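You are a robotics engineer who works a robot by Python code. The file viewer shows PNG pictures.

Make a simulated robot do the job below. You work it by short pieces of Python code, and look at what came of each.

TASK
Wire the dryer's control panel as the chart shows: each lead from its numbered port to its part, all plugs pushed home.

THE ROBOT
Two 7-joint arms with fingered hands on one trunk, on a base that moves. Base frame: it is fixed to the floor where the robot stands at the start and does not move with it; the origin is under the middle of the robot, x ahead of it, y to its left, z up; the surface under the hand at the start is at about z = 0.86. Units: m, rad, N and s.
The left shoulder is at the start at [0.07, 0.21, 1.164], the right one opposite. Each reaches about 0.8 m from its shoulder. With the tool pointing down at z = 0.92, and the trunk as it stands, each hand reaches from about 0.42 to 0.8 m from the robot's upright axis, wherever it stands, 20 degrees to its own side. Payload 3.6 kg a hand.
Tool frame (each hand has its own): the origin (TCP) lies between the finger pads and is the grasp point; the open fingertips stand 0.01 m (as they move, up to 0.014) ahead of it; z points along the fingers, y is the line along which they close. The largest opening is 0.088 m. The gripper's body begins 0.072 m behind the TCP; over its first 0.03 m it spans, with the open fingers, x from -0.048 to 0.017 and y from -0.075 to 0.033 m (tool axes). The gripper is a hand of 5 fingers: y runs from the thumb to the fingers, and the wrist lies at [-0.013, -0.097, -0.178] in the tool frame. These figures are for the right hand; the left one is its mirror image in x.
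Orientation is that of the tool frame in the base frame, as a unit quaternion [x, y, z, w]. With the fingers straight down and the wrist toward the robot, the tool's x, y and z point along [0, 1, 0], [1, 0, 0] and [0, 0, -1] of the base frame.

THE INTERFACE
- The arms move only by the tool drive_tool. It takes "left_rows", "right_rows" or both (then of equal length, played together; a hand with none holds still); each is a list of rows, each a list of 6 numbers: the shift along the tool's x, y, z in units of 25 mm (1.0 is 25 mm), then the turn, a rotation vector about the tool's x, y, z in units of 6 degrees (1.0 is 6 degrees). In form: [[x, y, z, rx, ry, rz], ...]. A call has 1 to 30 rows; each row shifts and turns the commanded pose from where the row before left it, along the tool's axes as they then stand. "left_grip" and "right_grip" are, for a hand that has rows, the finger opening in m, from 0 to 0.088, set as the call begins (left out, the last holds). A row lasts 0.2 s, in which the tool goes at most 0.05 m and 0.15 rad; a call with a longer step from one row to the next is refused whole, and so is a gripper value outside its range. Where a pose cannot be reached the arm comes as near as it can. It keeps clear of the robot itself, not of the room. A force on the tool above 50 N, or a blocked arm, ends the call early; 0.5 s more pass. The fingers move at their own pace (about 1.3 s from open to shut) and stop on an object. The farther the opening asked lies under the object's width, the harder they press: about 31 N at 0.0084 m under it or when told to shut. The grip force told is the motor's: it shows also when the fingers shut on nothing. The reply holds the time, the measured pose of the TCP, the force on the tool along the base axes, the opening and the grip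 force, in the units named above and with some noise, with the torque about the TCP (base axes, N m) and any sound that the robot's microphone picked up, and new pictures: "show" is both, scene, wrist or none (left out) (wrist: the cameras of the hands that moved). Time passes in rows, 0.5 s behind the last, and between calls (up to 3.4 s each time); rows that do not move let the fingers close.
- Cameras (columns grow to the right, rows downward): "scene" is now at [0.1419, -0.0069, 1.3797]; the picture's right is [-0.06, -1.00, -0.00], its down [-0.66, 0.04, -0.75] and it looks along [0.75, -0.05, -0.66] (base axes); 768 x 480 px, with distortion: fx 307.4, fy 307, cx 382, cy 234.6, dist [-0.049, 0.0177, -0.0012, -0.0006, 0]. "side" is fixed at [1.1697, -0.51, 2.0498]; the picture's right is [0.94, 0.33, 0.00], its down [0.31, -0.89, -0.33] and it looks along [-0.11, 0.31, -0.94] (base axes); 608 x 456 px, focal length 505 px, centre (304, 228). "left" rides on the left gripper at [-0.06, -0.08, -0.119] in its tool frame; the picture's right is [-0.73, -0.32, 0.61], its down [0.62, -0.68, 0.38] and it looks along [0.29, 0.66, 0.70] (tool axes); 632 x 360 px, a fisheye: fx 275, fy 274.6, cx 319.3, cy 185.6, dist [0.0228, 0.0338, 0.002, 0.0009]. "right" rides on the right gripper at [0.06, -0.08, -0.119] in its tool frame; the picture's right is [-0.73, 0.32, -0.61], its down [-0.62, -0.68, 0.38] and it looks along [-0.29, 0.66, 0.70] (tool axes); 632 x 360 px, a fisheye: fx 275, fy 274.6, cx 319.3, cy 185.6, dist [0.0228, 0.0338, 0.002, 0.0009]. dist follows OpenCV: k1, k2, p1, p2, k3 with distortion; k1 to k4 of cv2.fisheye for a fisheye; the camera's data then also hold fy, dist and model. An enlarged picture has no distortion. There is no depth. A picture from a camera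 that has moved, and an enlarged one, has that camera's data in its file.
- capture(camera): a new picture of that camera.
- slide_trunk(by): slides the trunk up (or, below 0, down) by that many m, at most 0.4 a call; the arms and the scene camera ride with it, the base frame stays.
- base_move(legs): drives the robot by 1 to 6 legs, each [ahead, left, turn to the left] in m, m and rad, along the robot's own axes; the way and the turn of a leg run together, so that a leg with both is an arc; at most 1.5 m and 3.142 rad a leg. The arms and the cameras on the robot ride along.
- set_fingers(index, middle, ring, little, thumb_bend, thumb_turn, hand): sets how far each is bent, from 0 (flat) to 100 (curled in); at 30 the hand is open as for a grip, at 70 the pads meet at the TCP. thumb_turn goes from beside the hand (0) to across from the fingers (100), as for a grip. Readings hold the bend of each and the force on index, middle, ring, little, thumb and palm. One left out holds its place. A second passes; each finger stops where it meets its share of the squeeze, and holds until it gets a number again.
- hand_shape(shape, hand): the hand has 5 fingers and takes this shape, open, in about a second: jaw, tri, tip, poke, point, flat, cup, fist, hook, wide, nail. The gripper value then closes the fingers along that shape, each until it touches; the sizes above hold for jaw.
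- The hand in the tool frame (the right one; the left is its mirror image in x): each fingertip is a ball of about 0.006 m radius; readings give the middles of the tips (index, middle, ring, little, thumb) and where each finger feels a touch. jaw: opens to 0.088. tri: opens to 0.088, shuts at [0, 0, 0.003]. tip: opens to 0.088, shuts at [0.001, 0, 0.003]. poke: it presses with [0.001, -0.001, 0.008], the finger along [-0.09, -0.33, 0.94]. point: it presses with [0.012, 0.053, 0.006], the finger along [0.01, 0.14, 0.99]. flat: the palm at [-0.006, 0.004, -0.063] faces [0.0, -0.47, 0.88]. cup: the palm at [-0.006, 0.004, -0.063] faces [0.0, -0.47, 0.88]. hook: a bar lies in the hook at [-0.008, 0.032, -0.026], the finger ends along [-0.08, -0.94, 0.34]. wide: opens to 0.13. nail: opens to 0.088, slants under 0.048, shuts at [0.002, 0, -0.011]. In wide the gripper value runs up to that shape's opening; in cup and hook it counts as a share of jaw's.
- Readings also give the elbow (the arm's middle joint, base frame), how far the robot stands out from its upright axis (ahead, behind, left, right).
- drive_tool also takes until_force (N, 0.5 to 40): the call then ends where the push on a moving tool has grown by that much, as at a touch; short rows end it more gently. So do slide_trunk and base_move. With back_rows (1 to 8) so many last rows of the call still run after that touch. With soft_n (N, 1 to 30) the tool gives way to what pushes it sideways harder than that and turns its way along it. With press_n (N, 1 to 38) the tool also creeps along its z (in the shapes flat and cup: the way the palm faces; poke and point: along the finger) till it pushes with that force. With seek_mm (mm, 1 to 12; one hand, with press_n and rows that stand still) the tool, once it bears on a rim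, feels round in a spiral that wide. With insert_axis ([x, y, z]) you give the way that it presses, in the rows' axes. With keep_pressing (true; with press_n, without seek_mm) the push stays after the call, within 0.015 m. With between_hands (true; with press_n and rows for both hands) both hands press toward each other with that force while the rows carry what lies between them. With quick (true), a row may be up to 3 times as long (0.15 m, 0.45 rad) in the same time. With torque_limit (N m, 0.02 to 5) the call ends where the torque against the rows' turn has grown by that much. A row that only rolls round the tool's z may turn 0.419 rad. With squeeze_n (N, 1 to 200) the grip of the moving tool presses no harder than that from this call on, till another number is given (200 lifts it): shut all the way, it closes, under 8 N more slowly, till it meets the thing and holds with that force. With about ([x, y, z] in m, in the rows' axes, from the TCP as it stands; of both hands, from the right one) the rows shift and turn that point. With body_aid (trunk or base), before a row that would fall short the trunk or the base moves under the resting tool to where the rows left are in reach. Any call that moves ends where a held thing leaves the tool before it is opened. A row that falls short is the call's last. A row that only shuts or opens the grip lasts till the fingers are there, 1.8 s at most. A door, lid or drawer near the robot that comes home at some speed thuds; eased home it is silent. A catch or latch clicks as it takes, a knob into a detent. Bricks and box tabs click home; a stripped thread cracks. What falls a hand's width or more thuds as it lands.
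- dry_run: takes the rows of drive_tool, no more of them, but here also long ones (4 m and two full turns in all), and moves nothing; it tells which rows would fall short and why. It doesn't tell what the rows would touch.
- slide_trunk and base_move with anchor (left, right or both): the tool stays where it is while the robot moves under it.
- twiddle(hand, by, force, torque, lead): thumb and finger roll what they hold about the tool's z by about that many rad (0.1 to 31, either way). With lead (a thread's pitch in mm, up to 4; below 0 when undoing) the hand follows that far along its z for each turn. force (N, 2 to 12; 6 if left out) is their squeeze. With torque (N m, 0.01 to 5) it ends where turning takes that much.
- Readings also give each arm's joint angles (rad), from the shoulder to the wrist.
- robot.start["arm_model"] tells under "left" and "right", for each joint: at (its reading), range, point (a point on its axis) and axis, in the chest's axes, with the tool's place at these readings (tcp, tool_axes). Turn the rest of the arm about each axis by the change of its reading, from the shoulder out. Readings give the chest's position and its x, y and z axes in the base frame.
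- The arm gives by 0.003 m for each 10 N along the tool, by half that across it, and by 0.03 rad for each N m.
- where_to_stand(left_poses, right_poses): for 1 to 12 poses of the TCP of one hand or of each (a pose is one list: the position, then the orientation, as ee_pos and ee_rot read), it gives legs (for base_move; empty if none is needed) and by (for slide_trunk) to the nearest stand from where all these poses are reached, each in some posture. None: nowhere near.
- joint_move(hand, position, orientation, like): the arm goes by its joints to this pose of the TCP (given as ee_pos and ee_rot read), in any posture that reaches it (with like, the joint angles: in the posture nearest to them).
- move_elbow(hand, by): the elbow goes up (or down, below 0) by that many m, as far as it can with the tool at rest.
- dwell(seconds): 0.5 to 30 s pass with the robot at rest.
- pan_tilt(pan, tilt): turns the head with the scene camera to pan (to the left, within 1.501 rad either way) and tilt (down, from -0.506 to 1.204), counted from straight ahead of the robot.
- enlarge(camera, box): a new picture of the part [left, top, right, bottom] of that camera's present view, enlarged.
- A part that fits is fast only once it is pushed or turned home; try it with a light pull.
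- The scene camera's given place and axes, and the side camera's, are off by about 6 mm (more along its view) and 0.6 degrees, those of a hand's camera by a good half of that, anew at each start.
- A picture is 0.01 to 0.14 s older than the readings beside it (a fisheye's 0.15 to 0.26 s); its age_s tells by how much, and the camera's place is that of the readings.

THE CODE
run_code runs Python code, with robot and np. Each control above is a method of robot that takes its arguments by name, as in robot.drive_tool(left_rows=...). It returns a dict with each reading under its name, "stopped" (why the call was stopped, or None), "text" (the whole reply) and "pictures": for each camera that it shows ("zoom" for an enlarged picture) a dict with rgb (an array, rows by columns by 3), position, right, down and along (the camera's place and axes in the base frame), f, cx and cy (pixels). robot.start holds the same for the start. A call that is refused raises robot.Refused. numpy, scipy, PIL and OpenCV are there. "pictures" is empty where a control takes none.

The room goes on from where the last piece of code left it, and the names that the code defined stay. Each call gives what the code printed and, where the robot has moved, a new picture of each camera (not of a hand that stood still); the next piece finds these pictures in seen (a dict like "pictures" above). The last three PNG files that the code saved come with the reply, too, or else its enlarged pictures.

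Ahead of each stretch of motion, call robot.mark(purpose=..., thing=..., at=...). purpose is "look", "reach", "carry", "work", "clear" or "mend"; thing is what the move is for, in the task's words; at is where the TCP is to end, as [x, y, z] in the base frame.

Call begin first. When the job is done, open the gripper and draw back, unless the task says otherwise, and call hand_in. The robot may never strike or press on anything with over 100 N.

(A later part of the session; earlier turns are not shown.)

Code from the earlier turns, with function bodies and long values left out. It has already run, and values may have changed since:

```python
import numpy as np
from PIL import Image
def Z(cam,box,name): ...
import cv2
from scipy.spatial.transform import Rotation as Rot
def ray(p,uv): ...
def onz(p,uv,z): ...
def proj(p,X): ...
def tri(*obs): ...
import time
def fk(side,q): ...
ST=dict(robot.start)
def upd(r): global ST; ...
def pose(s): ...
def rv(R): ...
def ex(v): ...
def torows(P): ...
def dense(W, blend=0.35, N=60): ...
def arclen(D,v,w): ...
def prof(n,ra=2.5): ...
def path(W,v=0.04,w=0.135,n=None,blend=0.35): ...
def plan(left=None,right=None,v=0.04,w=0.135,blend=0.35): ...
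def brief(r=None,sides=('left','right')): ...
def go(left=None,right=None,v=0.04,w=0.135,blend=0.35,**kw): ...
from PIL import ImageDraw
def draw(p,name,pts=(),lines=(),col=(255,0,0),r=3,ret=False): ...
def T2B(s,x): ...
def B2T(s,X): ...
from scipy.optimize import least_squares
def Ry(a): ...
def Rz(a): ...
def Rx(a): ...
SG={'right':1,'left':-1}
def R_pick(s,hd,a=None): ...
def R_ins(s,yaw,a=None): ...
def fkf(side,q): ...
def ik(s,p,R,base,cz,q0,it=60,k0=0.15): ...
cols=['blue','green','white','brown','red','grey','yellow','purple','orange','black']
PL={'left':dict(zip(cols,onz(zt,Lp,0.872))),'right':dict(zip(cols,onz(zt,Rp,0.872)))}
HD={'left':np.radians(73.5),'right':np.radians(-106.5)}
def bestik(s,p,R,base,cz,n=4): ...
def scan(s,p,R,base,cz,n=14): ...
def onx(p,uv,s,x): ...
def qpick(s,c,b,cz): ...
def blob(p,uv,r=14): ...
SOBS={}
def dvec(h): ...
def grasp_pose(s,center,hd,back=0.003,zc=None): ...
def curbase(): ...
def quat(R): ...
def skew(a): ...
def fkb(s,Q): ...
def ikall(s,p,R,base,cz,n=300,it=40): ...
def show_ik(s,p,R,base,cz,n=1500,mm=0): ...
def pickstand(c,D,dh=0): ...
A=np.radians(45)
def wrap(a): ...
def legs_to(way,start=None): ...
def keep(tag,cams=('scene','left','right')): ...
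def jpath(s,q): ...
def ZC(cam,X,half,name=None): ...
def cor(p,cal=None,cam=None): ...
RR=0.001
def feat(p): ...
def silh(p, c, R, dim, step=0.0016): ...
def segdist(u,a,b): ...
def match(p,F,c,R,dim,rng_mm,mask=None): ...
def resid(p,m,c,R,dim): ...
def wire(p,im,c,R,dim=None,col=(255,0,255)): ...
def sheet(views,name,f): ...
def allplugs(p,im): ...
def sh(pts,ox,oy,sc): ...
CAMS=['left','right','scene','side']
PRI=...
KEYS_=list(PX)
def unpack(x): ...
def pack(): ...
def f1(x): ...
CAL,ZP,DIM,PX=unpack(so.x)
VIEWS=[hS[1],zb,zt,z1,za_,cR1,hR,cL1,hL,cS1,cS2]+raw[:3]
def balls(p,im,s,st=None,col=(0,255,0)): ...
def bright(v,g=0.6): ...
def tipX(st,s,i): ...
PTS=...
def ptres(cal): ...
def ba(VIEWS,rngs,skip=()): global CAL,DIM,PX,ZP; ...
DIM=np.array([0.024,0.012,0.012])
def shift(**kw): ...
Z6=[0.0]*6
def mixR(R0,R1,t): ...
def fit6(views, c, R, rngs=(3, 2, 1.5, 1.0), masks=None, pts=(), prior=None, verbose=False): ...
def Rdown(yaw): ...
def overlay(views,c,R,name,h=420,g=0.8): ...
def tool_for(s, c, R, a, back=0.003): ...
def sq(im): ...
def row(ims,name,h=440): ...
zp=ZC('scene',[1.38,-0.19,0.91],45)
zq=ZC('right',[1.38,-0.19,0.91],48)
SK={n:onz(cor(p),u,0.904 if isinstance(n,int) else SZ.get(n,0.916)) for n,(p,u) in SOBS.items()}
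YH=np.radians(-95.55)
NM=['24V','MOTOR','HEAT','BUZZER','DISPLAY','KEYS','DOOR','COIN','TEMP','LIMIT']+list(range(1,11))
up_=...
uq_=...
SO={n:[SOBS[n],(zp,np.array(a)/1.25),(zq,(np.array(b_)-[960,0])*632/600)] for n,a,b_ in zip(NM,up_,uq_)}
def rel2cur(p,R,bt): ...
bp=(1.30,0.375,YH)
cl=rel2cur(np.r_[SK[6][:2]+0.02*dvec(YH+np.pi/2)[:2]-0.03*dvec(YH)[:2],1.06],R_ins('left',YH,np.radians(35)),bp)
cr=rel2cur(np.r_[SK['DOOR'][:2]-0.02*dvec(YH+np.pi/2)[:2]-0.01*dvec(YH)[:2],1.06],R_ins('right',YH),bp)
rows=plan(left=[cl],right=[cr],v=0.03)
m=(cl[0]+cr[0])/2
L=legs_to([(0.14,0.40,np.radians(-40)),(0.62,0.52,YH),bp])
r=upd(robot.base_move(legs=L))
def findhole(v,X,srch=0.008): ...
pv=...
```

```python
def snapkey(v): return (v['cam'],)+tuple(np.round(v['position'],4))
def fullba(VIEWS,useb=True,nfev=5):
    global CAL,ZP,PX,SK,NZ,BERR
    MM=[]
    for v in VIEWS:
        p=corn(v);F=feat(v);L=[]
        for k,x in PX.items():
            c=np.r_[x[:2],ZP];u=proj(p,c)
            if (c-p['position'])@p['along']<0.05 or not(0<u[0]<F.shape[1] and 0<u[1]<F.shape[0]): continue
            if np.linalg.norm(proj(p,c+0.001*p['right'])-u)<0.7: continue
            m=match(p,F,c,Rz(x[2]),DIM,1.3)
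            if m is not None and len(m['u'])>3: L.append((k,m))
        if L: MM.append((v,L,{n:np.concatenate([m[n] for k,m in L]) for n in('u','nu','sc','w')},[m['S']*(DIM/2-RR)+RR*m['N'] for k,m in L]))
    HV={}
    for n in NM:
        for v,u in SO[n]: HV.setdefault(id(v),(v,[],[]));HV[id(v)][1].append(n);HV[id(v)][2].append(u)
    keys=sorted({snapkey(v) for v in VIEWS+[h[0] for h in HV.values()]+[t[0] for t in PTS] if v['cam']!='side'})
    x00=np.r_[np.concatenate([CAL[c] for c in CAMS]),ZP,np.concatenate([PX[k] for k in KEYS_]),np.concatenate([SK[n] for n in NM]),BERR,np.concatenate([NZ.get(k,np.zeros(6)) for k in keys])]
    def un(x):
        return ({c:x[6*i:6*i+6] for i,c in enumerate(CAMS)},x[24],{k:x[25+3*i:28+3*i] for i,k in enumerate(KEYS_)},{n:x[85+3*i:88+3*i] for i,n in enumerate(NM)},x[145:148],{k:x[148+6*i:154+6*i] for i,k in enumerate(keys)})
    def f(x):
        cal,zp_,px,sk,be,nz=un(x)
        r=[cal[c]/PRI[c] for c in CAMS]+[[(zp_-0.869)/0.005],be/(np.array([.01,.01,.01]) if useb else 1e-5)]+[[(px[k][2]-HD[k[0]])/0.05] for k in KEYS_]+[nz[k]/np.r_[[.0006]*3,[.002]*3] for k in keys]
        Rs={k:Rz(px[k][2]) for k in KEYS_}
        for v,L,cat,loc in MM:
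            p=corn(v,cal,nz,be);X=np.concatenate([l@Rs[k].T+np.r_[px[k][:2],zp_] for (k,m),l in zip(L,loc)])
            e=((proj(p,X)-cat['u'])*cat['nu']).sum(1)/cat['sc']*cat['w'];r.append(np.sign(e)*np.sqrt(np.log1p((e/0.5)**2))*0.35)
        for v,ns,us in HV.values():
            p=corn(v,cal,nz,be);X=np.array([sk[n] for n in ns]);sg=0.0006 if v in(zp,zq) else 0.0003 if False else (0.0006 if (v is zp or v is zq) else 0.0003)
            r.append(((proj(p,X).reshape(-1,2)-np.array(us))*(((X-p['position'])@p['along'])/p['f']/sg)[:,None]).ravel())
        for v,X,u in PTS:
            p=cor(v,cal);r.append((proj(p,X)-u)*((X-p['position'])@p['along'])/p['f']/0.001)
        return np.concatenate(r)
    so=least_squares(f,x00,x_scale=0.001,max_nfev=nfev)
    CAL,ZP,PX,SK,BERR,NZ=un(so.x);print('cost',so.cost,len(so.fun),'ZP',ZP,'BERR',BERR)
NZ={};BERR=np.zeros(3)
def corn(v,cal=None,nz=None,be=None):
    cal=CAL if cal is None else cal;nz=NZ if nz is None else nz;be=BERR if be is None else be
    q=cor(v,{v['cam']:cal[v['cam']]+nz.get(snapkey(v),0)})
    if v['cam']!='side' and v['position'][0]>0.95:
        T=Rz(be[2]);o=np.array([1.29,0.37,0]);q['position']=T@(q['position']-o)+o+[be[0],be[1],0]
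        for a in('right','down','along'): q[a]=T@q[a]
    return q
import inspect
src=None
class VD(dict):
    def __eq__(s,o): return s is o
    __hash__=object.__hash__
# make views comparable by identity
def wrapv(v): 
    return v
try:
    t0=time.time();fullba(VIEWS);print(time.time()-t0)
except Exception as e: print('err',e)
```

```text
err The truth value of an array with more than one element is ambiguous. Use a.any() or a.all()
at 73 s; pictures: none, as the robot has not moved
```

```python
def fullba(VIEWS,useb=True,nfev=5):
    global CAL,ZP,PX,SK,NZ,BERR
    MM=[]
    for v in VIEWS:
        p=corn(v);F=feat(v);L=[]
        for k,x in PX.items():
            c=np.r_[x[:2],ZP];u=proj(p,c)
            if (c-p['position'])@p['along']<0.05 or not(0<u[0]<F.shape[1] and 0<u[1]<F.shape[0]): continue
            if np.linalg.norm(proj(p,c+0.001*p['right'])-u)<0.7: continue
            m=match(p,F,c,Rz(x[2]),DIM,1.3)
            if m is not None and len(m['u'])>3: L.append((k,m))
        if L: MM.append((v,L,{n:np.concatenate([m[n] for k,m in L]) for n in('u','nu','sc','w')},[m['S']*(DIM/2-RR)+RR*m['N'] for k,m in L]))
    HV={}
    for n in NM:
        for v,u in SO[n]: HV.setdefault(id(v),(v,[],[]));HV[id(v)][1].append(n);HV[id(v)][2].append(u)
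    keys=sorted({snapkey(v) for v in VIEWS+[h[0] for h in HV.values()]+[t[0] for t in PTS] if v['cam']!='side'})
    x00=np.r_[np.concatenate([CAL[c] for c in CAMS]),ZP,np.concatenate([PX[k] for k in KEYS_]),np.concatenate([SK[n] for n in NM]),BERR,np.concatenate([NZ.get(k,np.zeros(6)) for k in keys])]
    def un(x):
        return ({c:x[6*i:6*i+6] for i,c in enumerate(CAMS)},x[24],{k:x[25+3*i:28+3*i] for i,k in enumerate(KEYS_)},{n:x[85+3*i:88+3*i] for i,n in enumerate(NM)},x[145:148],{k:x[148+6*i:154+6*i] for i,k in enumerate(keys)})
    def f(x):
        cal,zp_,px,sk,be,nz=un(x)
        r=[cal[c]/PRI[c] for c in CAMS]+[[(zp_-0.869)/0.005],be/(np.array([.01,.01,.01]) if useb else 1e-5)]+[[(px[k][2]-HD[k[0]])/0.05] for k in KEYS_]+[nz[k]/np.r_[[.0006]*3,[.002]*3] for k in keys]
        Rs={k:Rz(px[k][2]) for k in KEYS_}
        for v,L,cat,loc in MM:
            p=corn(v,cal,nz,be);X=np.concatenate([l@Rs[k].T+np.r_[px[k][:2],zp_] for (k,m),l in zip(L,loc)])
            e=((proj(p,X)-cat['u'])*cat['nu']).sum(1)/cat['sc']*cat['w'];r.append(np.sign(e)*np.sqrt(np.log1p((e/0.5)**2))*0.35)
        for v,ns,us in HV.values():
            p=corn(v,cal,nz,be);X=np.array([sk[n] for n in ns]);sg=0.0006 if (v is zp or v is zq) else 0.0003
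            r.append(((proj(p,X).reshape(-1,2)-np.array(us))*(((X-p['position'])@p['along'])/p['f']/sg)[:,None]).ravel())
        for v,X,u in PTS:
            p=cor(v,cal);r.append((proj(p,X)-u)*((X-p['position'])@p['along'])/p['f']/0.001)
        return np.concatenate(r)
    so=least_squares(f,x00,x_scale=0.001,max_nfev=nfev)
    CAL,ZP,PX,SK,BERR,NZ=un(so.x);print('cost',so.cost,len(so.fun),'ZP',ZP,'BERR',BERR)
t0=time.time();fullba(VIEWS);fullba(VIEWS);print(time.time()-t0);print(CAL)
for n in NM: print(n,SK[n])
print(np.array(list(NZ.values()))*1000)
print([(k,((PX[k][:2]-PL[k[0]][k[1]][:2])*1000).round(1)) for k in KEYS_ if k[1] in('blue','black')])
```

```text
cost 76.90973176080792 4093 ZP 0.8696875866946849 BERR [ 0.0019 -0.0018 -0.0003]
cost 75.91997771987285 4097 ZP 0.869727041580058 BERR [ 0.0014 -0.0016 -0.0001]
29.757914543151855
{'left': array([-0.0008, -0.0007,  0.0045, -0.0042,  0.0033, -0.0034]), 'right': array([ 0.0037,  0.    , -0.0076, -0.0028, -0.004 ,  0.0018]), 'scene': array([-0.0072,  0.0059,  0.0005, -0.0026,  0.0105,  0.0001]), 'side': array([-0.0004,  0.0025, -0.0048, -0.006 , -0.0001, -0.0014])}
24V [ 1.212  -0.0727  0.9166]
MOTOR [ 1.288  -0.0801  0.9087]
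HEAT [ 1.3639 -0.0871  0.9087]
BUZZER [ 1.4398 -0.0942  0.8969]
DISPLAY [ 1.5157 -0.1014  0.897 ]
KEYS [ 1.5915 -0.1086  0.897 ]
DOOR [ 1.203  -0.1678  0.8986]
COIN [ 1.196  -0.2428  0.9109]
TEMP [ 1.5823 -0.203   0.9036]
LIMIT [ 1.5756 -0.2784  0.9032]
1 [ 1.3025 -0.2044  0.8928]
2 [ 1.3464 -0.2086  0.8927]
3 [ 1.3903 -0.2127  0.8929]
4 [ 1.4344 -0.2169  0.8929]
5 [ 1.4784 -0.221   0.8929]
6 [ 1.2973 -0.2584  0.8929]
7 [ 1.3413 -0.2626  0.8927]
8 [ 1.3853 -0.2667  0.8927]
9 [ 1.4293 -0.2709  0.8928]
10 [ 1.4732 -0.2749  0.893 ]
[[ 0.2149  0.1048 -0.0738 -0.5319  0.8524 -0.0246]
 [ 0.     -0.     -0.      0.      0.     -0.    ]
 [ 0.1027 -0.1751  0.0493  0.0442  0.1647 -1.0499]
 [-0.2211  0.343   0.2401 -0.7671 -0.3386  0.2602]
 [-0.05   -0.1295 -0.0585  0.2845  0.0171  0.2771]
 [ 0.2423 -0.1846 -0.0217  0.7498  1.0498  0.2839]
 [-0.      0.     -0.     -0.     -0.     -0.    ]
 [ 0.126   0.0612 -0.0372 -0.3028  0.1854 -0.1749]
 [ 0.0344 -0.1643  0.0294  0.2694  0.5432  0.5233]
 [-0.2377  0.1837 -0.0201 -0.5791 -0.4974  0.0181]
 [-0.3397 -0.1541 -0.0547 -0.3993 -1.2489  0.4981]
 [ 0.2519  0.3554 -0.1792 -0.4582 -0.7026 -0.6922]
 [-0.      0.     -0.     -0.      0.     -0.    ]
 [ 0.063   0.1237  0.038  -0.0452  0.244  -0.3914]
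 [ 0.0836 -0.2084 -0.1939  0.8409  0.6583 -0.8101]
 [-0.3344 -0.0891  0.2346  0.742  -1.0376 -0.1911]]
[(('right', 'blue'), array([-0.2,  0.4])), (('right', 'black'), array([-1.6,  0.9])), (('left', 'blue'), array([-0.8, -0.5])), (('left', 'black'), array([-1.6, -0.4]))]
at 73 s; pictures: none, as the robot has not moved
```

```python
BERR_=BERR.copy()
for s in SG:
    for c in cols: PL[s][c]=np.r_[PX[s,c][:2],ZP]
OTH={'left':'right','right':'left'}
def nominal(s,a,back=0.003):
    Rp=Ry(-SG[s]*a);x,y=Rp[:,2],Rp[:,1]
    return np.array([0,-0.001,0.003])+back*x,np.c_[x,y,np.cross(x,y)]
IH={'left':nominal('left',np.radians(35)),'right':nominal('right',A)}
def inhand_views(s):
    p=pose(s)[0];V=[ZC(s,p,42),ZC('scene',p,30),ZC('side',p,28)]
    f=robot.capture(camera=OTH[s])['pictures'][OTH[s]];u=proj(f,p)
    if 15<u[0]<617 and 15<u[1]<345 and (p-f['position'])@f['along']>0.03: V.append(ZC(OTH[s],p,34))
    return V
def fingermask(v,s,idx=(0,4)):
    # drop silhouette points hidden behind the pinching fingers (capsules in the tool frame)
    p=cor(v);st=v['st'];R=Rot.from_quat(st[s+'_ee_rot']).as_matrix();o=np.array(st[s+'_ee_pos']);g=SG[s]
    ti,tt=np.array(st[s+'_fingertips'][0]),np.array(st[s+'_fingertips'][4])
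    ch=[([ti,ti+[0.001*g,0.008,-0.011],ti+[0.003*g,0.019,-0.03],np.array([0.006*g,0.025,-0.068])],0.0075),([tt,tt+[0,-0.012,-0.017],np.array([0,-0.032,-0.045])],0.0085)]
    oc=(p['position']-o)@R
    def m(u):
        ok=np.ones(len(u),bool)
        for (pts,rad),sgn in zip(ch,(1,-1)):
            U=proj(p,np.array(pts)@R.T+o);sc=p['f']/((o-p['position'])@p['along'])
            front=sgn*oc[1]/np.linalg.norm(oc)>-0.25
            if front:
                for a,b in zip(U[:-1],U[1:]): ok&=segdist(u,a,b)>rad*sc
        return ok
    return m
def fit_inhand(s,V,pts=(),init=None):
    p,R=pose(s);c0,R0=init or IH[s]
    c,Rp,e=fit6(V,p+R@c0,R@R0,masks=[fingermask(v,s) for v in V],pts=pts,prior=(0.004,0.25),rngs=(2.5,2,1.5,1.0))
    IH[s]=(R.T@(c-p),R.T@Rp)
    x=Rp[:,0];print(s,'c',(IH[s][0]*1000).round(1),'a %.1f'%np.degrees(np.arctan2(-SG[s]*IH[s][1][0,0],IH[s][1][2,0])),'ytilt %.1f'%np.degrees(np.arcsin(IH[s][1][1,0])),'world pin',x.round(3),'e %.3f'%e)
    return [wire(cor(v),bright(v,0.8),c,Rp) for v in V]
def grid(rows_,name,h=380):
    n=max(len(r) for r in rows_);h=min(h,1900//n);S_=Image.new('RGB',(n*h,len(rows_)*h))
    for j,r in enumerate(rows_):
        for i,im in enumerate(r): S_.paste(sq(im if isinstance(im,Image.Image) else Image.fromarray(im['rgb'])).resize((h,h),Image.LANCZOS),(i*h,j*h))
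    S_.save(name)
VV={s:inhand_views(s) for s in SG}
grid([fit_inhand(s,VV[s]) for s in('left','right')],'a.png',440)
```

```text
left c [1.7 0.2 3.9] a 35.0 ytilt -1.7 world pin [ 0.004  0.029 -1.   ] e 0.024
right c [-0.6 -2.3  2.6] a 38.8 ytilt 2.0 world pin [ 0.108 -0.05  -0.993] e 0.034
at 73 s; pictures: a.png
```

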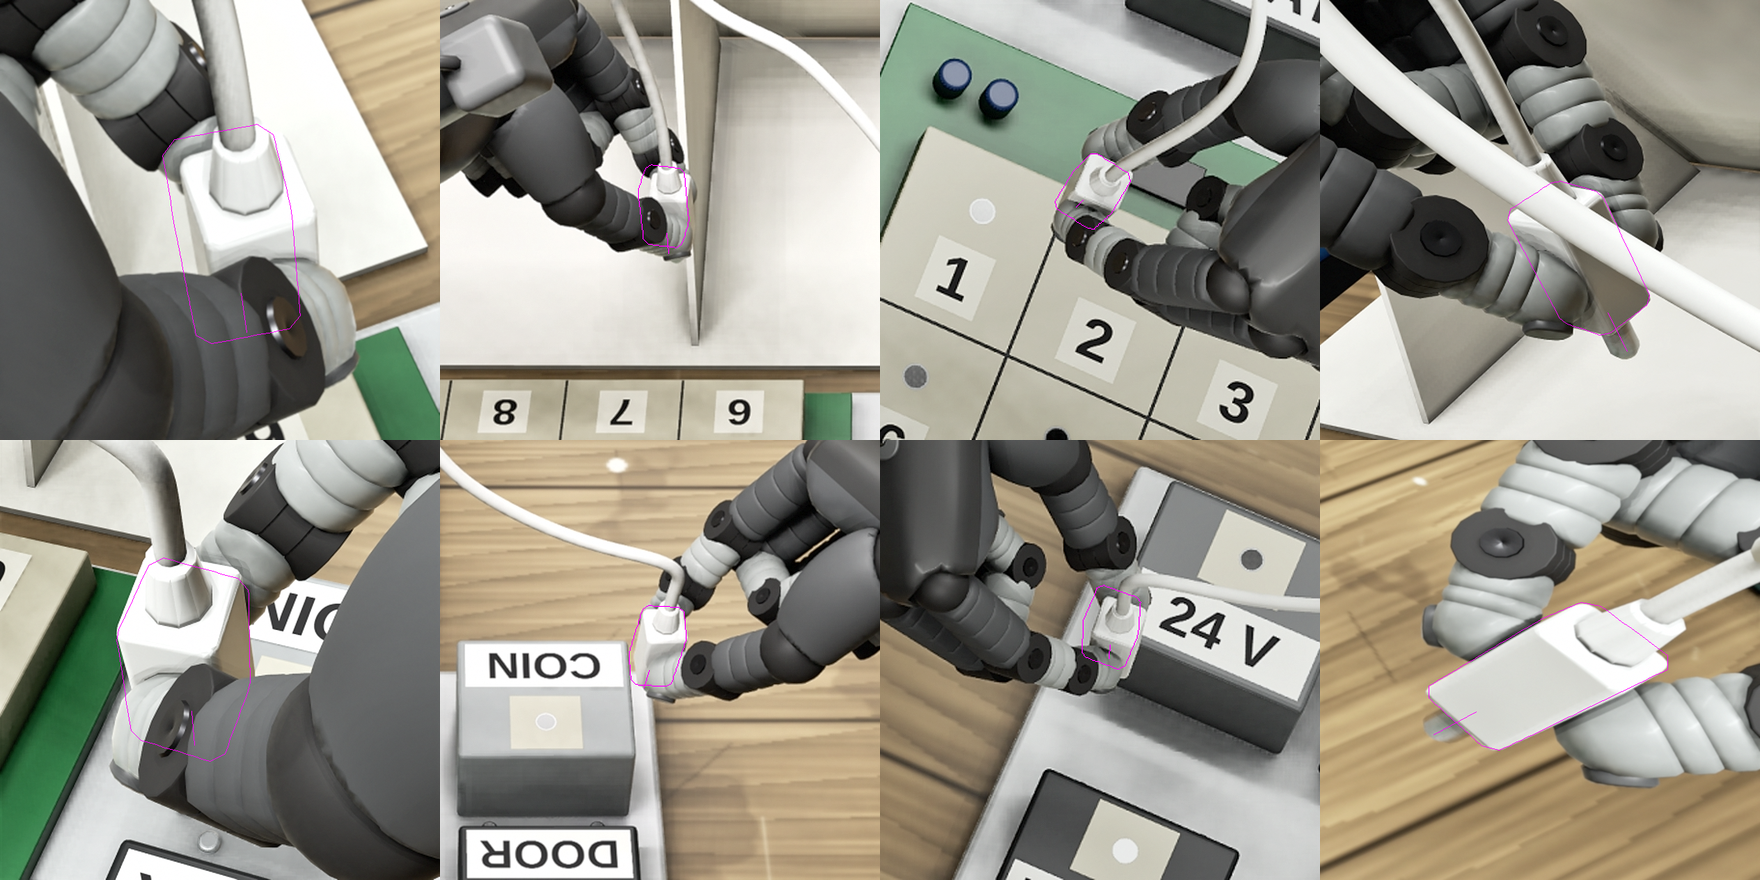

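```python
def t2v(v,u,h=440):
    H_,W_=v['rgb'].shape[:2];return np.array(u,float)*H_/h+[(W_-H_)/2,0]
RT=[-0.020,0,0];TC=[-0.012,0,0];PT=[0.0185,0,0]
def wire(p,im,c,R,dim=None,col=(255,0,255)):
    dim=DIM if dim is None else dim
    d=ImageDraw.Draw(im);S_,N_=silh(p,c,R,dim,0.001);u=proj(p,(S_*(dim/2-RR)+RR*N_)@R.T+c)
    d.line([tuple(x) for x in u]+[tuple(u[0])],fill=col,width=2)
    sc=p['f']/((c-p['position'])@p['along'])
    x=proj(p,np.array(PT)@R.T+c);r_=0.0025*sc;d.ellipse([x[0]-r_,x[1]-r_,x[0]+r_,x[1]+r_],outline=col,width=2)
    t=np.linspace(0,2*np.pi,20);u=proj(p,np.c_[np.full(20,RT[0]),0.0026*np.cos(t),0.0026*np.sin(t)]@R.T+c);d.line([tuple(x) for x in u],fill=col,width=2)
    return im
V=VV['left'];pl_=[(V[0],RT,t2v(V[0],(236,141))),(V[0],TC,t2v(V[0],(249,186))),(V[1],RT,t2v(V[1],(227,168))),(V[2],RT,t2v(V[2],(231,172))),(V[3],PT,t2v(V[3],(304,346))),(V[3],RT,t2v(V[3],(220,165)))]
V=VV['right'];pr_=[(V[0],RT,t2v(V[0],(169,120))),(V[0],TC,t2v(V[0],(180,160))),(V[1],RT,t2v(V[1],(234,168))),(V[2],RT,t2v(V[2],(245,158))),(V[3],PT,t2v(V[3],(117,289))),(V[3],RT,t2v(V[3],(342,169)))]
grid([fit_inhand('left',VV['left'],pl_),fit_inhand('right',VV['right'],pr_)],'a.png',440)
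```

```text
left c [ 1.4 -0.7  5.1] a 36.7 ytilt -0.2 world pin [ 0.031  0.    -1.   ] e 0.347
right c [ 0.1 -2.1  3. ] a 39.1 ytilt 3.1 world pin [ 0.101 -0.07  -0.992] e 0.427
at 73 s; pictures: a.png
```

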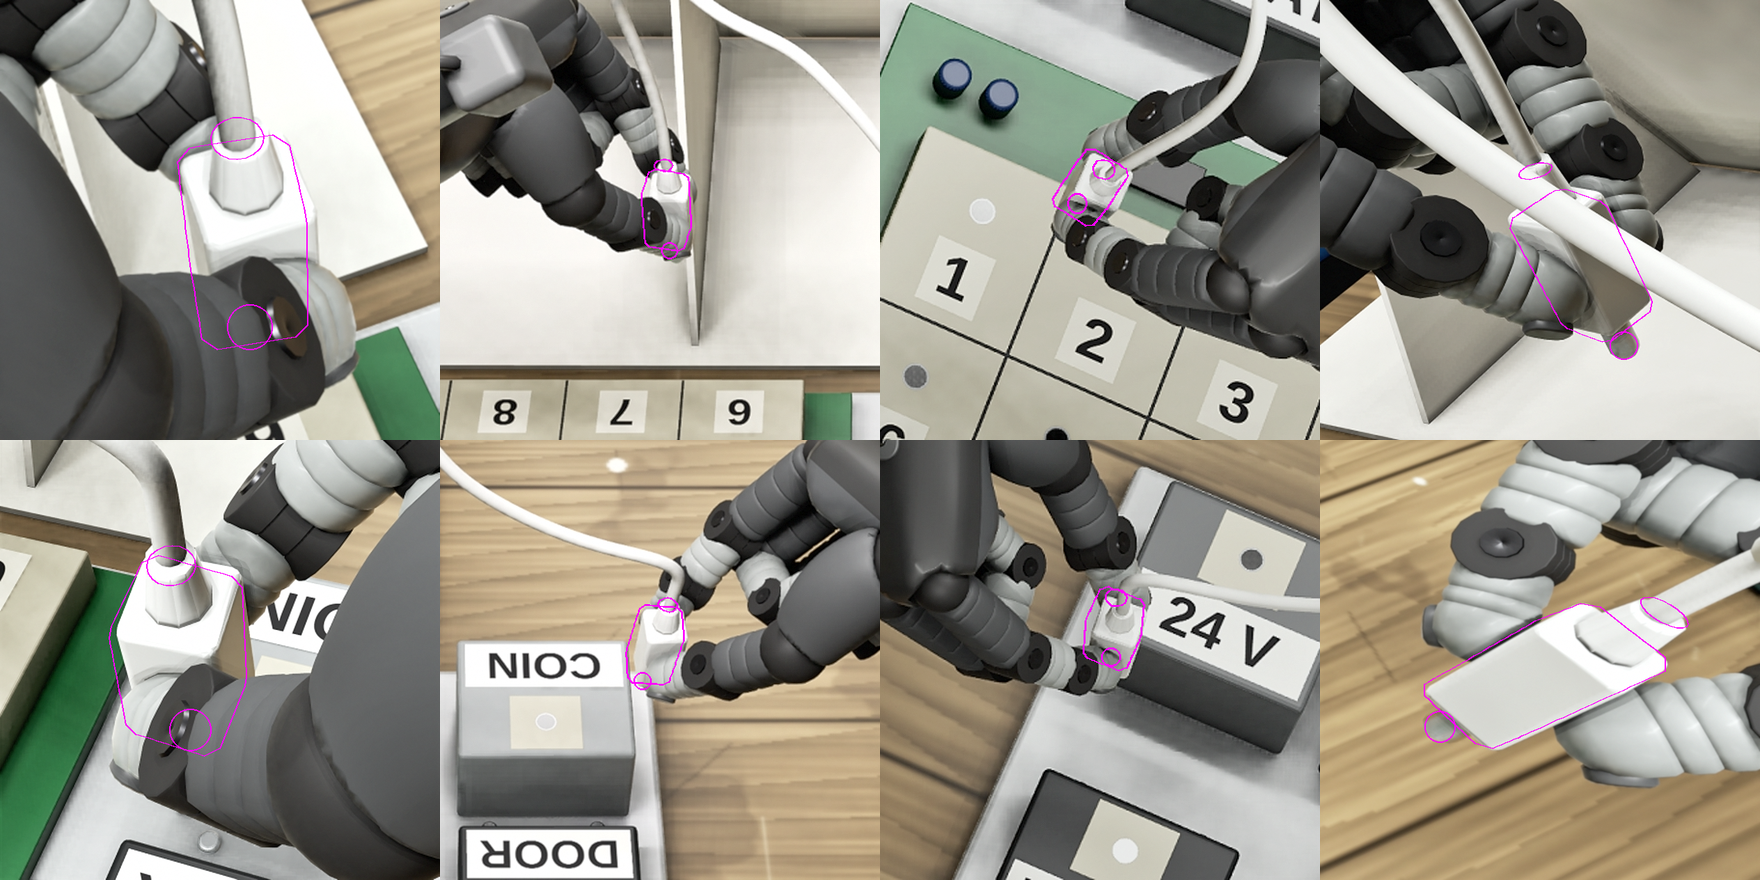

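```python
PINL=0.021
def ins_pose(s,hole,h,yaw,ih=None):
    c,R=ih or IH[s];Rt=Rdown(yaw)@R.T
    return np.array(hole)+[0,0,h+PINL]-Rt@c,Rt
def holes_now(V,names):
    out={}
    for v in V:
        for n in names:
            h=findhole(v,SK[n])
            if h: out.setdefault(v['cam'],[]).append((n,(h[1]-SK[n])[:2]))
    return out
TG={'left':6,'right':'DOOR'};YW={'left':YH,'right':YH}
OFF=np.array([-0.0014,0.0016,0])
W={s:[ins_pose(s,SK[TG[s]]+OFF,0.05,YW[s]),ins_pose(s,SK[TG[s]]+OFF,0.010,YW[s])] for s in SG}
print(robot.dry_run(**plan(**W,v=0.025))['text'])
r=go(**W,v=0.025);brief(r)
def hover_views(s):
    X=SK[TG[s]]+[0,0,0.016];V=[ZC(s,X,48),ZC('scene',X,30),ZC('side',X,28)]
    f=robot.capture(camera=OTH[s])['pictures'][OTH[s]];u=proj(f,X)
    if 5<u[0]<627 and 5<u[1]<355 and (X-f['position'])@f['along']>0.03: V.append(ZC(OTH[s],X,38))
    return V
def ring(p,im,X,rad=0.0032,col=(0,255,255)):
    t=np.linspace(0,2*np.pi,24);u=proj(p,X+rad*np.c_[np.cos(t),np.sin(t),0*t]);ImageDraw.Draw(im).line([tuple(x) for x in u],fill=col,width=2);return im
def show_hover(s,V,off):
    p,R=pose(s);c=p+R@IH[s][0];Rp=R@IH[s][1];tip=c+Rp[:,0]*PINL
    print(s,'tip-hole mm',((tip-SK[TG[s]]-off)*1000).round(1),'axis',Rp[:,0].round(3))
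    return [ring(cor(v),wire(cor(v),bright(v,0.9),c-(off if v['cam']=='side' else 0),Rp),SK[TG[s]]+(off if v['cam']!='side' else 0)) for v in V]
HVw={s:hover_views(s) for s in SG}
for s in SG: print(s,{k:[(n,(d*1000).round(1)) for n,d in x] for k,x in holes_now([v for v in HVw[s] if v['cam']!='side'],NM).items()})
grid([show_hover(s,HVw[s],OFF) for s in('left','right')],'a.png',440)
```

```text
every row is in reach
left fingertips at the last pose, as now bent (base frame): [[1.296, -0.266, 0.927], [1.332, -0.253, 0.964], [1.347, -0.25, 0.96], [1.357, -0.248, 0.957], [1.296, -0.247, 0.927]]
right fingertips at the last pose, as now bent (base frame): [[1.2, -0.178, 0.931], [1.164, -0.164, 0.965], [1.149, -0.161, 0.961], [1.139, -0.158, 0.959], [1.201, -0.158, 0.93]]
left pos [ 1.2968 -0.2586  0.928 ] F [0.0, 0.1, -0.7] open 0.0072 grip 10.1 ff [8.7, 0.0, 0.0, 0.0, 8.8, 0.1] q [0.785, 0.435, -1.215, 1.131, 0.602, -0.408, 1.302]
right pos [ 1.1977 -0.1691  0.9336] F [-0.7, 0.6, 0.0] open 0.0066 grip 3.9 ff [4.5, 0.0, 0.0, 0.0, 4.5, 0.0] q [0.977, 0.592, -1.669, 1.431, 0.443, -0.321, 1.775]
t 75.4 base [1.2883, 0.3727, -1.661] chest [1.2872, 0.3696, 1.3681]
right {'scene': [('COIN', array([-2.5,  3. ])), (1, array([-2.5,  2.8]))]}
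left {'scene': [('COIN', array([-2.5,  2.8])), (1, array([-2.5,  2.5])), (2, array([-2.5,  2.5])), (3, array([-2.5,  2.5])), (7, array([-2.8,  2.7]))]}
left tip-hole mm [-1.  -1.2  9.2] axis [ 0.002  0.002 -1.   ]
right tip-hole mm [-1.8 -0.8 11.8] axis [-0.004  0.002 -1.   ]
at 76 s; pictures: scene, right, left, side, a.png
```

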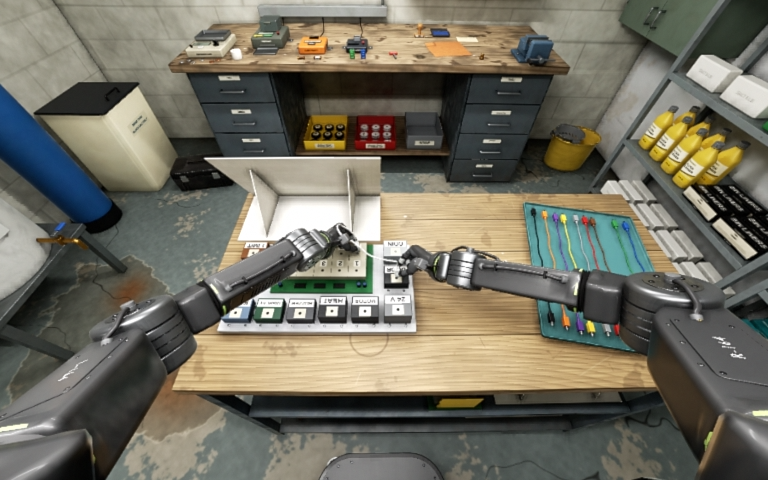

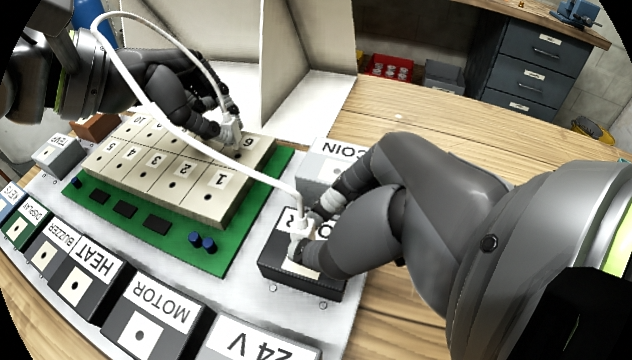

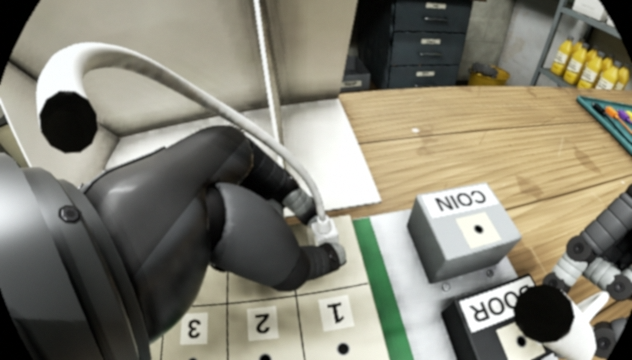

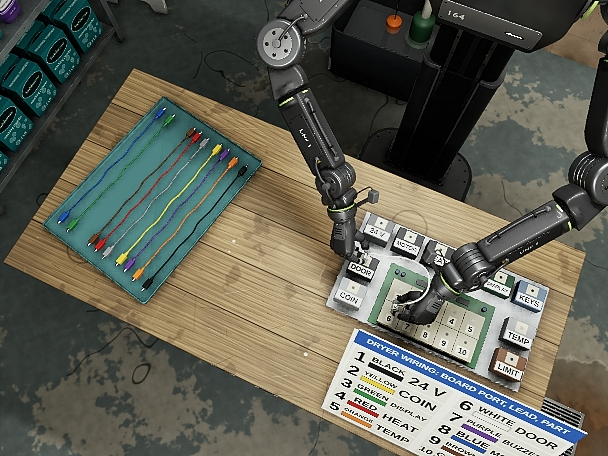

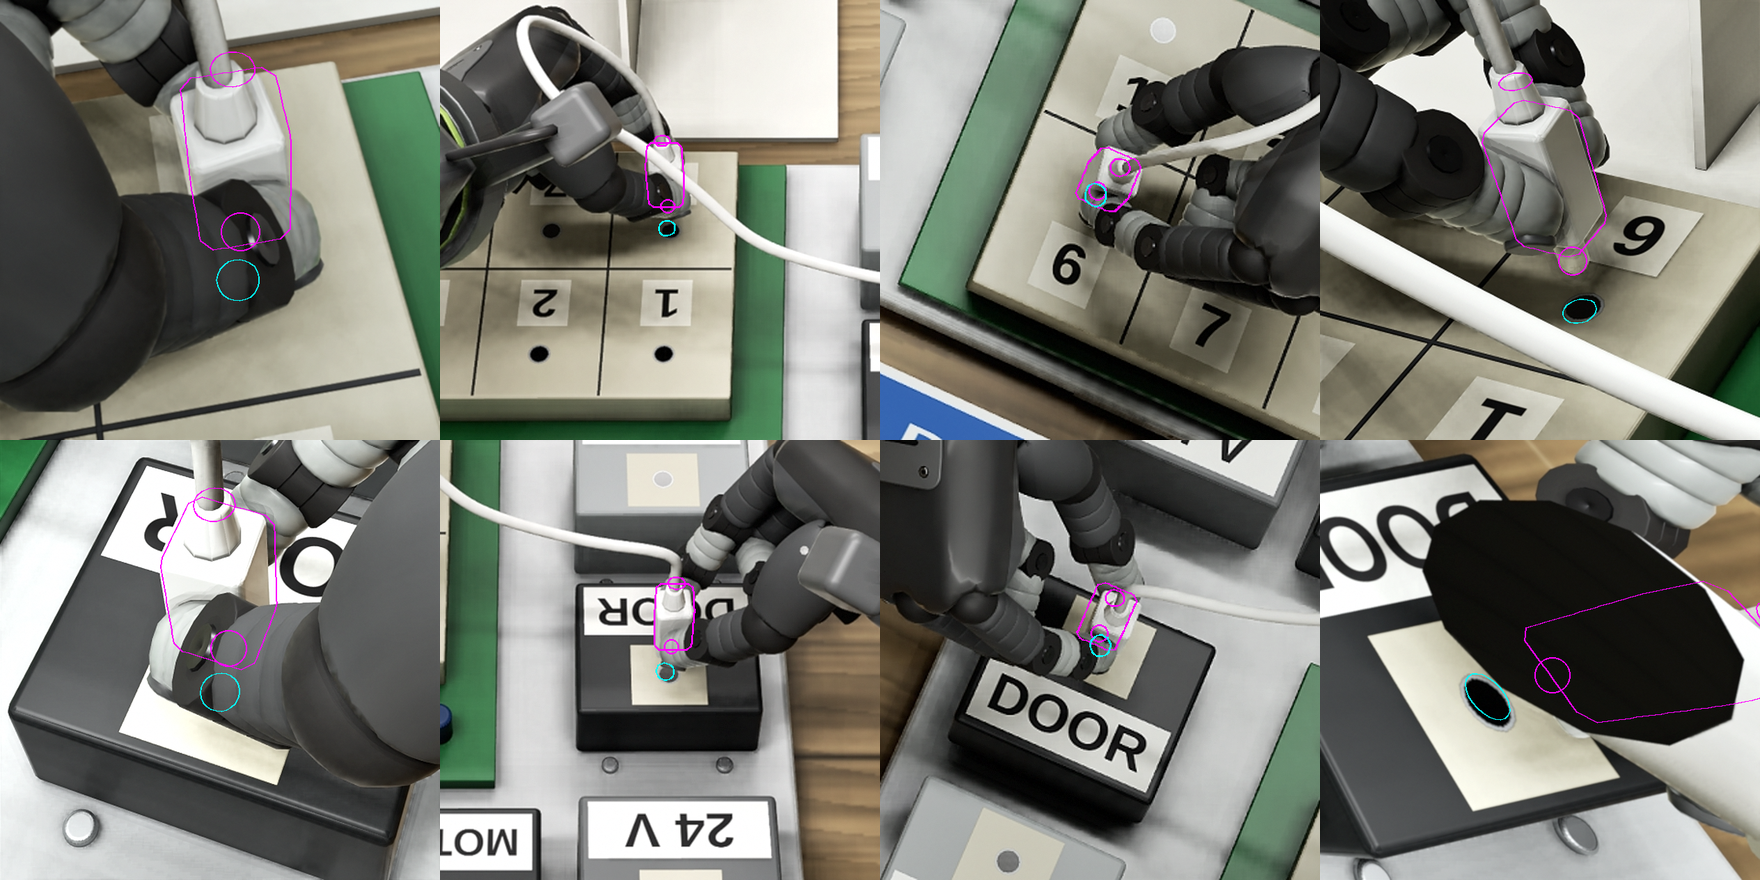

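```python
def tipw(s):
    p,R=pose(s);return p+R@(IH[s][0]+IH[s][1][:,0]*PINL)
def lin(s,ds):
    R=pose(s)[1];return [[float(x) for x in np.r_[R.T@np.array(d,float)/0.025,0,0,0]] for d in ds]
def rep(s,r=None):
    print(s,'tip-hole',((tipw(s)-SK[TG[s]]-OFF)*1000).round(1),'F',ST[s+'_wrist_force'],'mean',(r or {}).get(s+'_mean force'),'grip',ST[s+'_grip_force'],'open',ST[s+'_opening'],'stop',(r or {}).get('stopped'),[l for l in (r or {}).get('text','').split('\n') if 'sound' in l or 'click' in l or 'seek' in l or 'heard' in l])
s='left';robot.mark(purpose='work',thing='white lead into port 6',at=(pose(s)[0]-[0,0,0.018]).tolist())
r=upd(robot.drive_tool(left_rows=lin(s,[[0.0008,0.0008,-0.003],[0,0,-0.003]]+[[0,0,-0.002]]*7),until_force=4));rep(s,r);print(r['text'])
HVw[s]=hover_views(s);grid([show_hover(s,HVw[s],OFF)],'a.png',440)
```

```text
left tip-hole [ 0.1 -0.7 -4.1] F [-0.1, -0.5, 0.0] mean None grip 10.0 open 0.0071 stop stopped in row 9 (left hand): the force on the tool changed by as much as was asked; the commanded pose now lies on the row's line, as far along as the tool got []
clock: 78.0
left_ee_pos: [1.2979, -0.258, 0.9147]
left_ee_rot: [0.949, 0.036, -0.313, 0.014]
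left_wrist_force: [-0.1, -0.5, 0.0]
left_wrist_torque: [0.0, -0.02, 0.01]
left_opening: 0.0071
left_grip_force: 10.0
left_shape: tip
left_bend: [67.0, 100.0, 100.0, 100.0, 65.0, 100.0]
left_finger forces: [9.3, 0.1, 0.0, 0.0, 9.0, 0.0]
left_fingertips: [[-0.0013, 0.0079, 0.0028], [0.0066, -0.0024, -0.0489], [0.0197, -0.0031, -0.0552], [0.0308, -0.0051, -0.059], [0.0002, -0.0109, 0.0021]]
left_touch: [[-0.0006, 0.0049, 0.0034], -, -, -, [-0.0002, -0.0069, 0.0024]]
left_joint angles: [0.775, 0.414, -1.222, 1.073, 0.614, -0.367, 1.278]
left_elbow: [1.5677, 0.0645, 1.1675]
right_ee_pos: [1.1977, -0.1692, 0.9335]
right_ee_rot: [0.941, -0.053, 0.333, -0.011]
right_wrist_force: [0.5, 0.1, -0.2]
right_wrist_torque: [0.01, -0.01, 0.01]
right_opening: 0.0066
right_grip_force: 4.2
right_shape: tip
right_bend: [66.0, 100.0, 100.0, 100.0, 66.0, 100.0]
right_finger forces: [4.5, 0.1, 0.0, 0.1, 4.5, 0.0]
right_fingertips: [[0.0018, 0.0087, 0.0039], [-0.0073, -0.0031, -0.0475], [-0.0207, -0.0035, -0.0547], [-0.0305, -0.0049, -0.0579], [0.0003, -0.0109, 0.004]]
right_touch: [[0.0006, 0.0053, 0.0029], -, -, -, [0.0003, -0.0058, 0.003]]
right_joint angles: [0.977, 0.592, -1.669, 1.431, 0.442, -0.323, 1.775]
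right_elbow: [0.9082, 0.1149, 1.2145]
left joints allow a turn about the tool's z of: [0.873, -1.396]
trunk travel left (down, up): [-0.903, 0.037]
robot x, y, heading: [1.2883, 0.3727, -1.661]
stands out: [0.658, 0.267, 0.384, 0.426]
chest position: [1.2872, 0.3696, 1.368]
chest axes: [[-0.0918, -0.9958, -0.0032], [0.9958, -0.0918, 0.0001], [-0.0004, -0.0032, 1.0]]
head pan, tilt: [-0.002, 0.869]
stopped in row 9 (left hand): the force on the tool changed by as much as was asked; the commanded pose now lies on the row's line, as far along as the tool got
left tip-hole mm [ 0.1 -0.7 -4.1] axis [ 0.004 -0.    -1.   ]
at 78 s; pictures: scene, left, side, a.png
```

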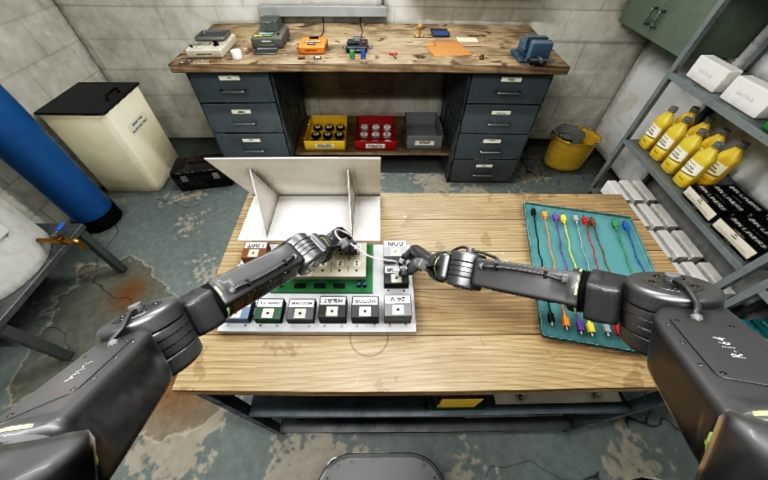

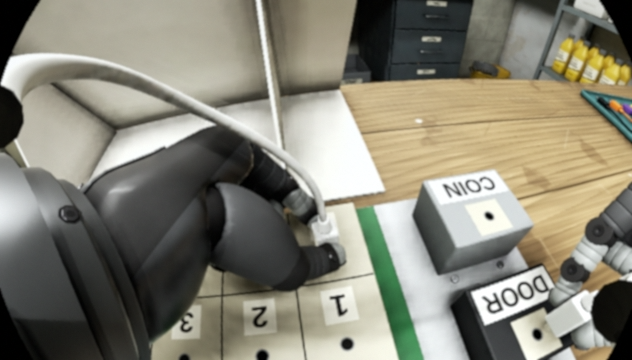

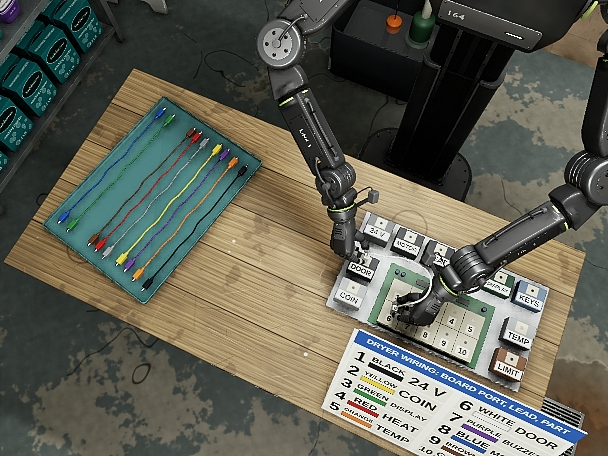

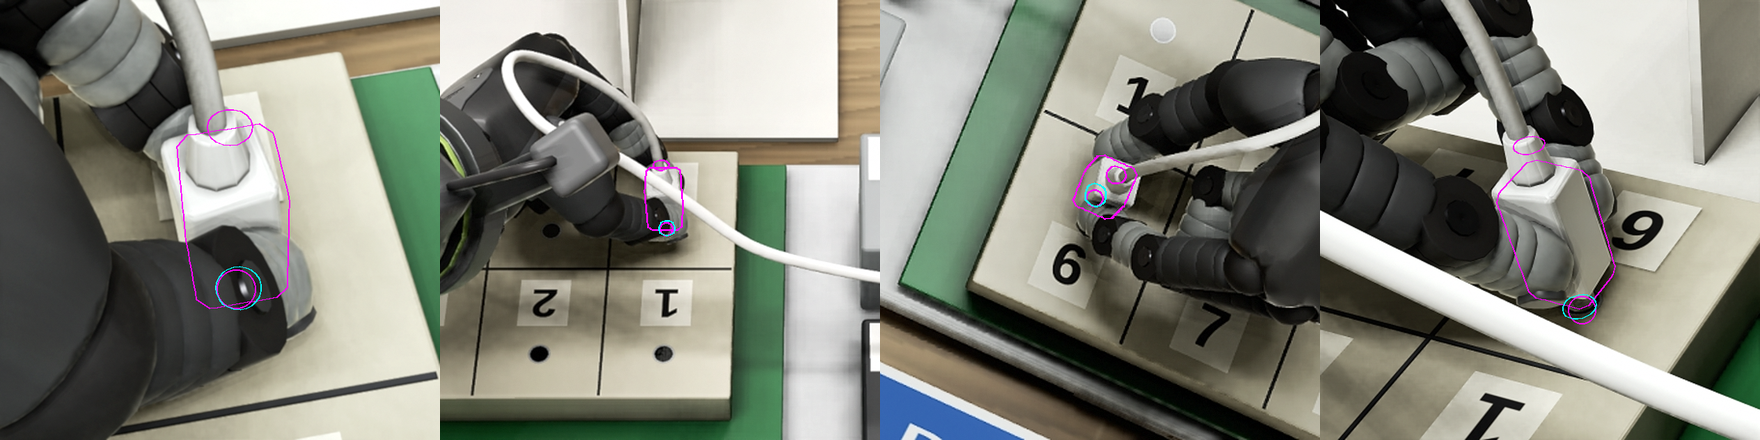

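```python
r=upd(robot.drive_tool(left_rows=lin(s,[[0,0,-0.0012]]*8)+[Z6]*2,until_force=14));rep(s,r);print(r['text'].split('\n')[-1],[k for k in r if 'sound' in k or 'heard' in k],r.get('sound'))
print(ST['left_fingertips'],ST['left_touch'])
HVw[s]=hover_views(s);grid([show_hover(s,HVw[s],OFF)],'a.png',440)
```

```text
left tip-hole [-0.1 -1.4 -8.4] F [0.4, -0.7, 10.1] mean [0.14, -1.15, 10.2] grip 10.3 open 0.0075 stop None []
head pan, tilt: [-0.002, 0.869] [] None
[[-0.0013, 0.0079, 0.0028], [0.0066, -0.0024, -0.0489], [0.0197, -0.0031, -0.0552], [0.0308, -0.0051, -0.059], [-0.0024, -0.0115, 0.002]] [[-0.0006, 0.0056, 0.0032], None, None, None, [-0.0023, -0.0065, 0.0019]]
left tip-hole mm [-0.1 -1.4 -8.4] axis [-0.002 -0.005 -1.   ]
at 80 s; pictures: scene, left, side, a.png
```

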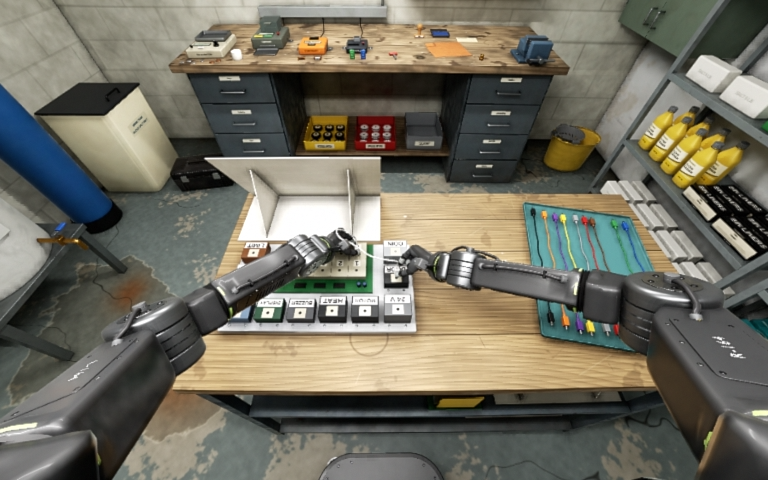

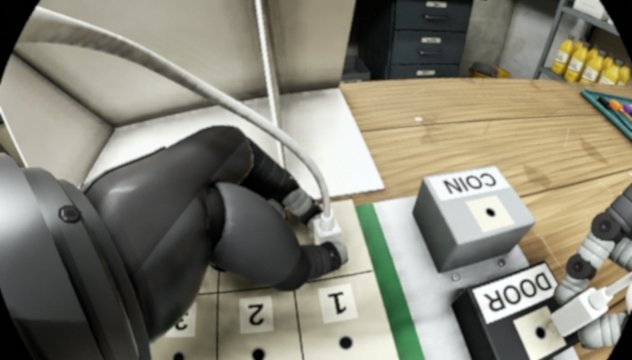

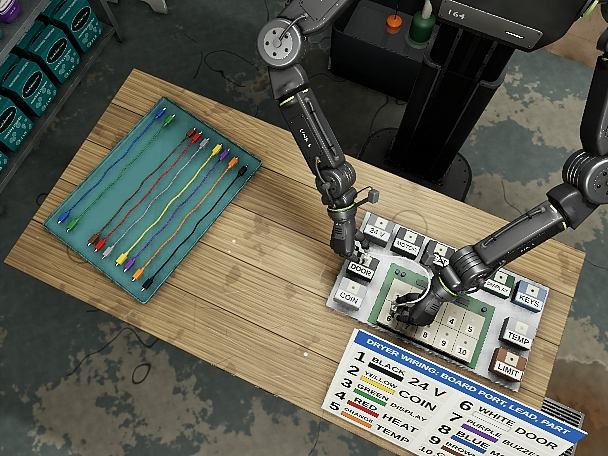

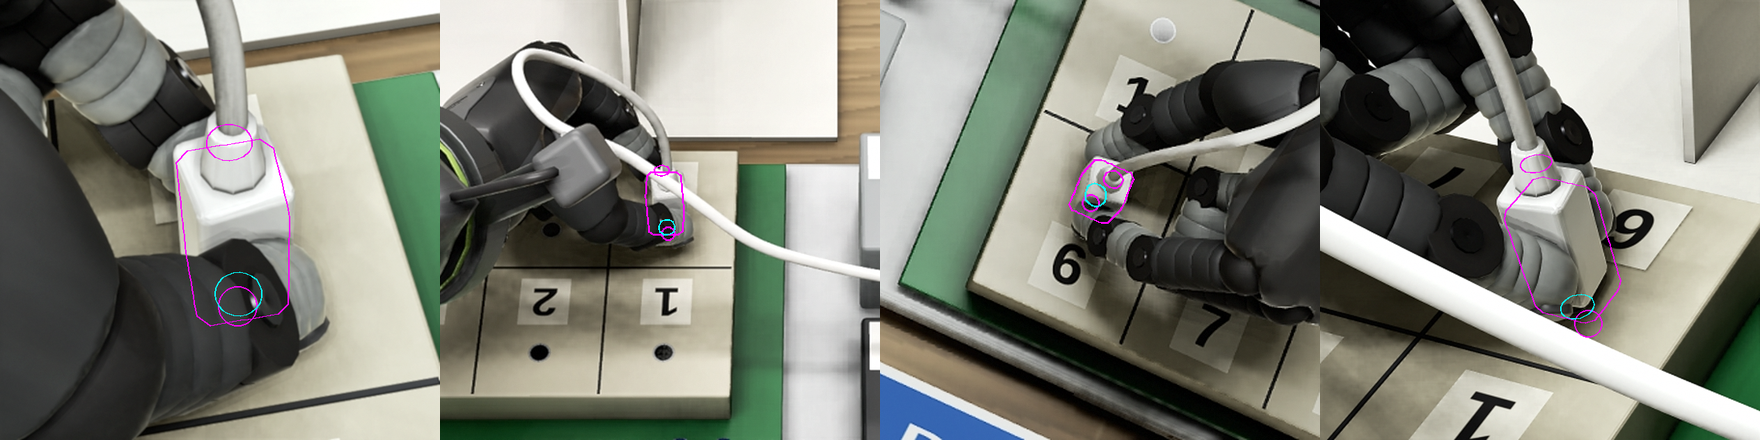

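```python
X=SK[6]+OFF+[0,0,0.008]
g1=ZC('right',X,22);g2=ZC('scene',X,14)
def seat_overlay(v,n,off,Rp,gap=0.0,g=0.7):
    c=SK[n]+off+[0,0,0.012+gap];return ring(cor(v),wire(cor(v),bright(v,g),c,Rp),SK[n]+off)
Rp=pose('left')[1]@IH['left'][1]
grid([[bright(g1,0.6),seat_overlay(g1,6,OFF,Rp),bright(g2,0.7)]],'a.png',600)
```

```text
at 80 s; pictures: a.png
```

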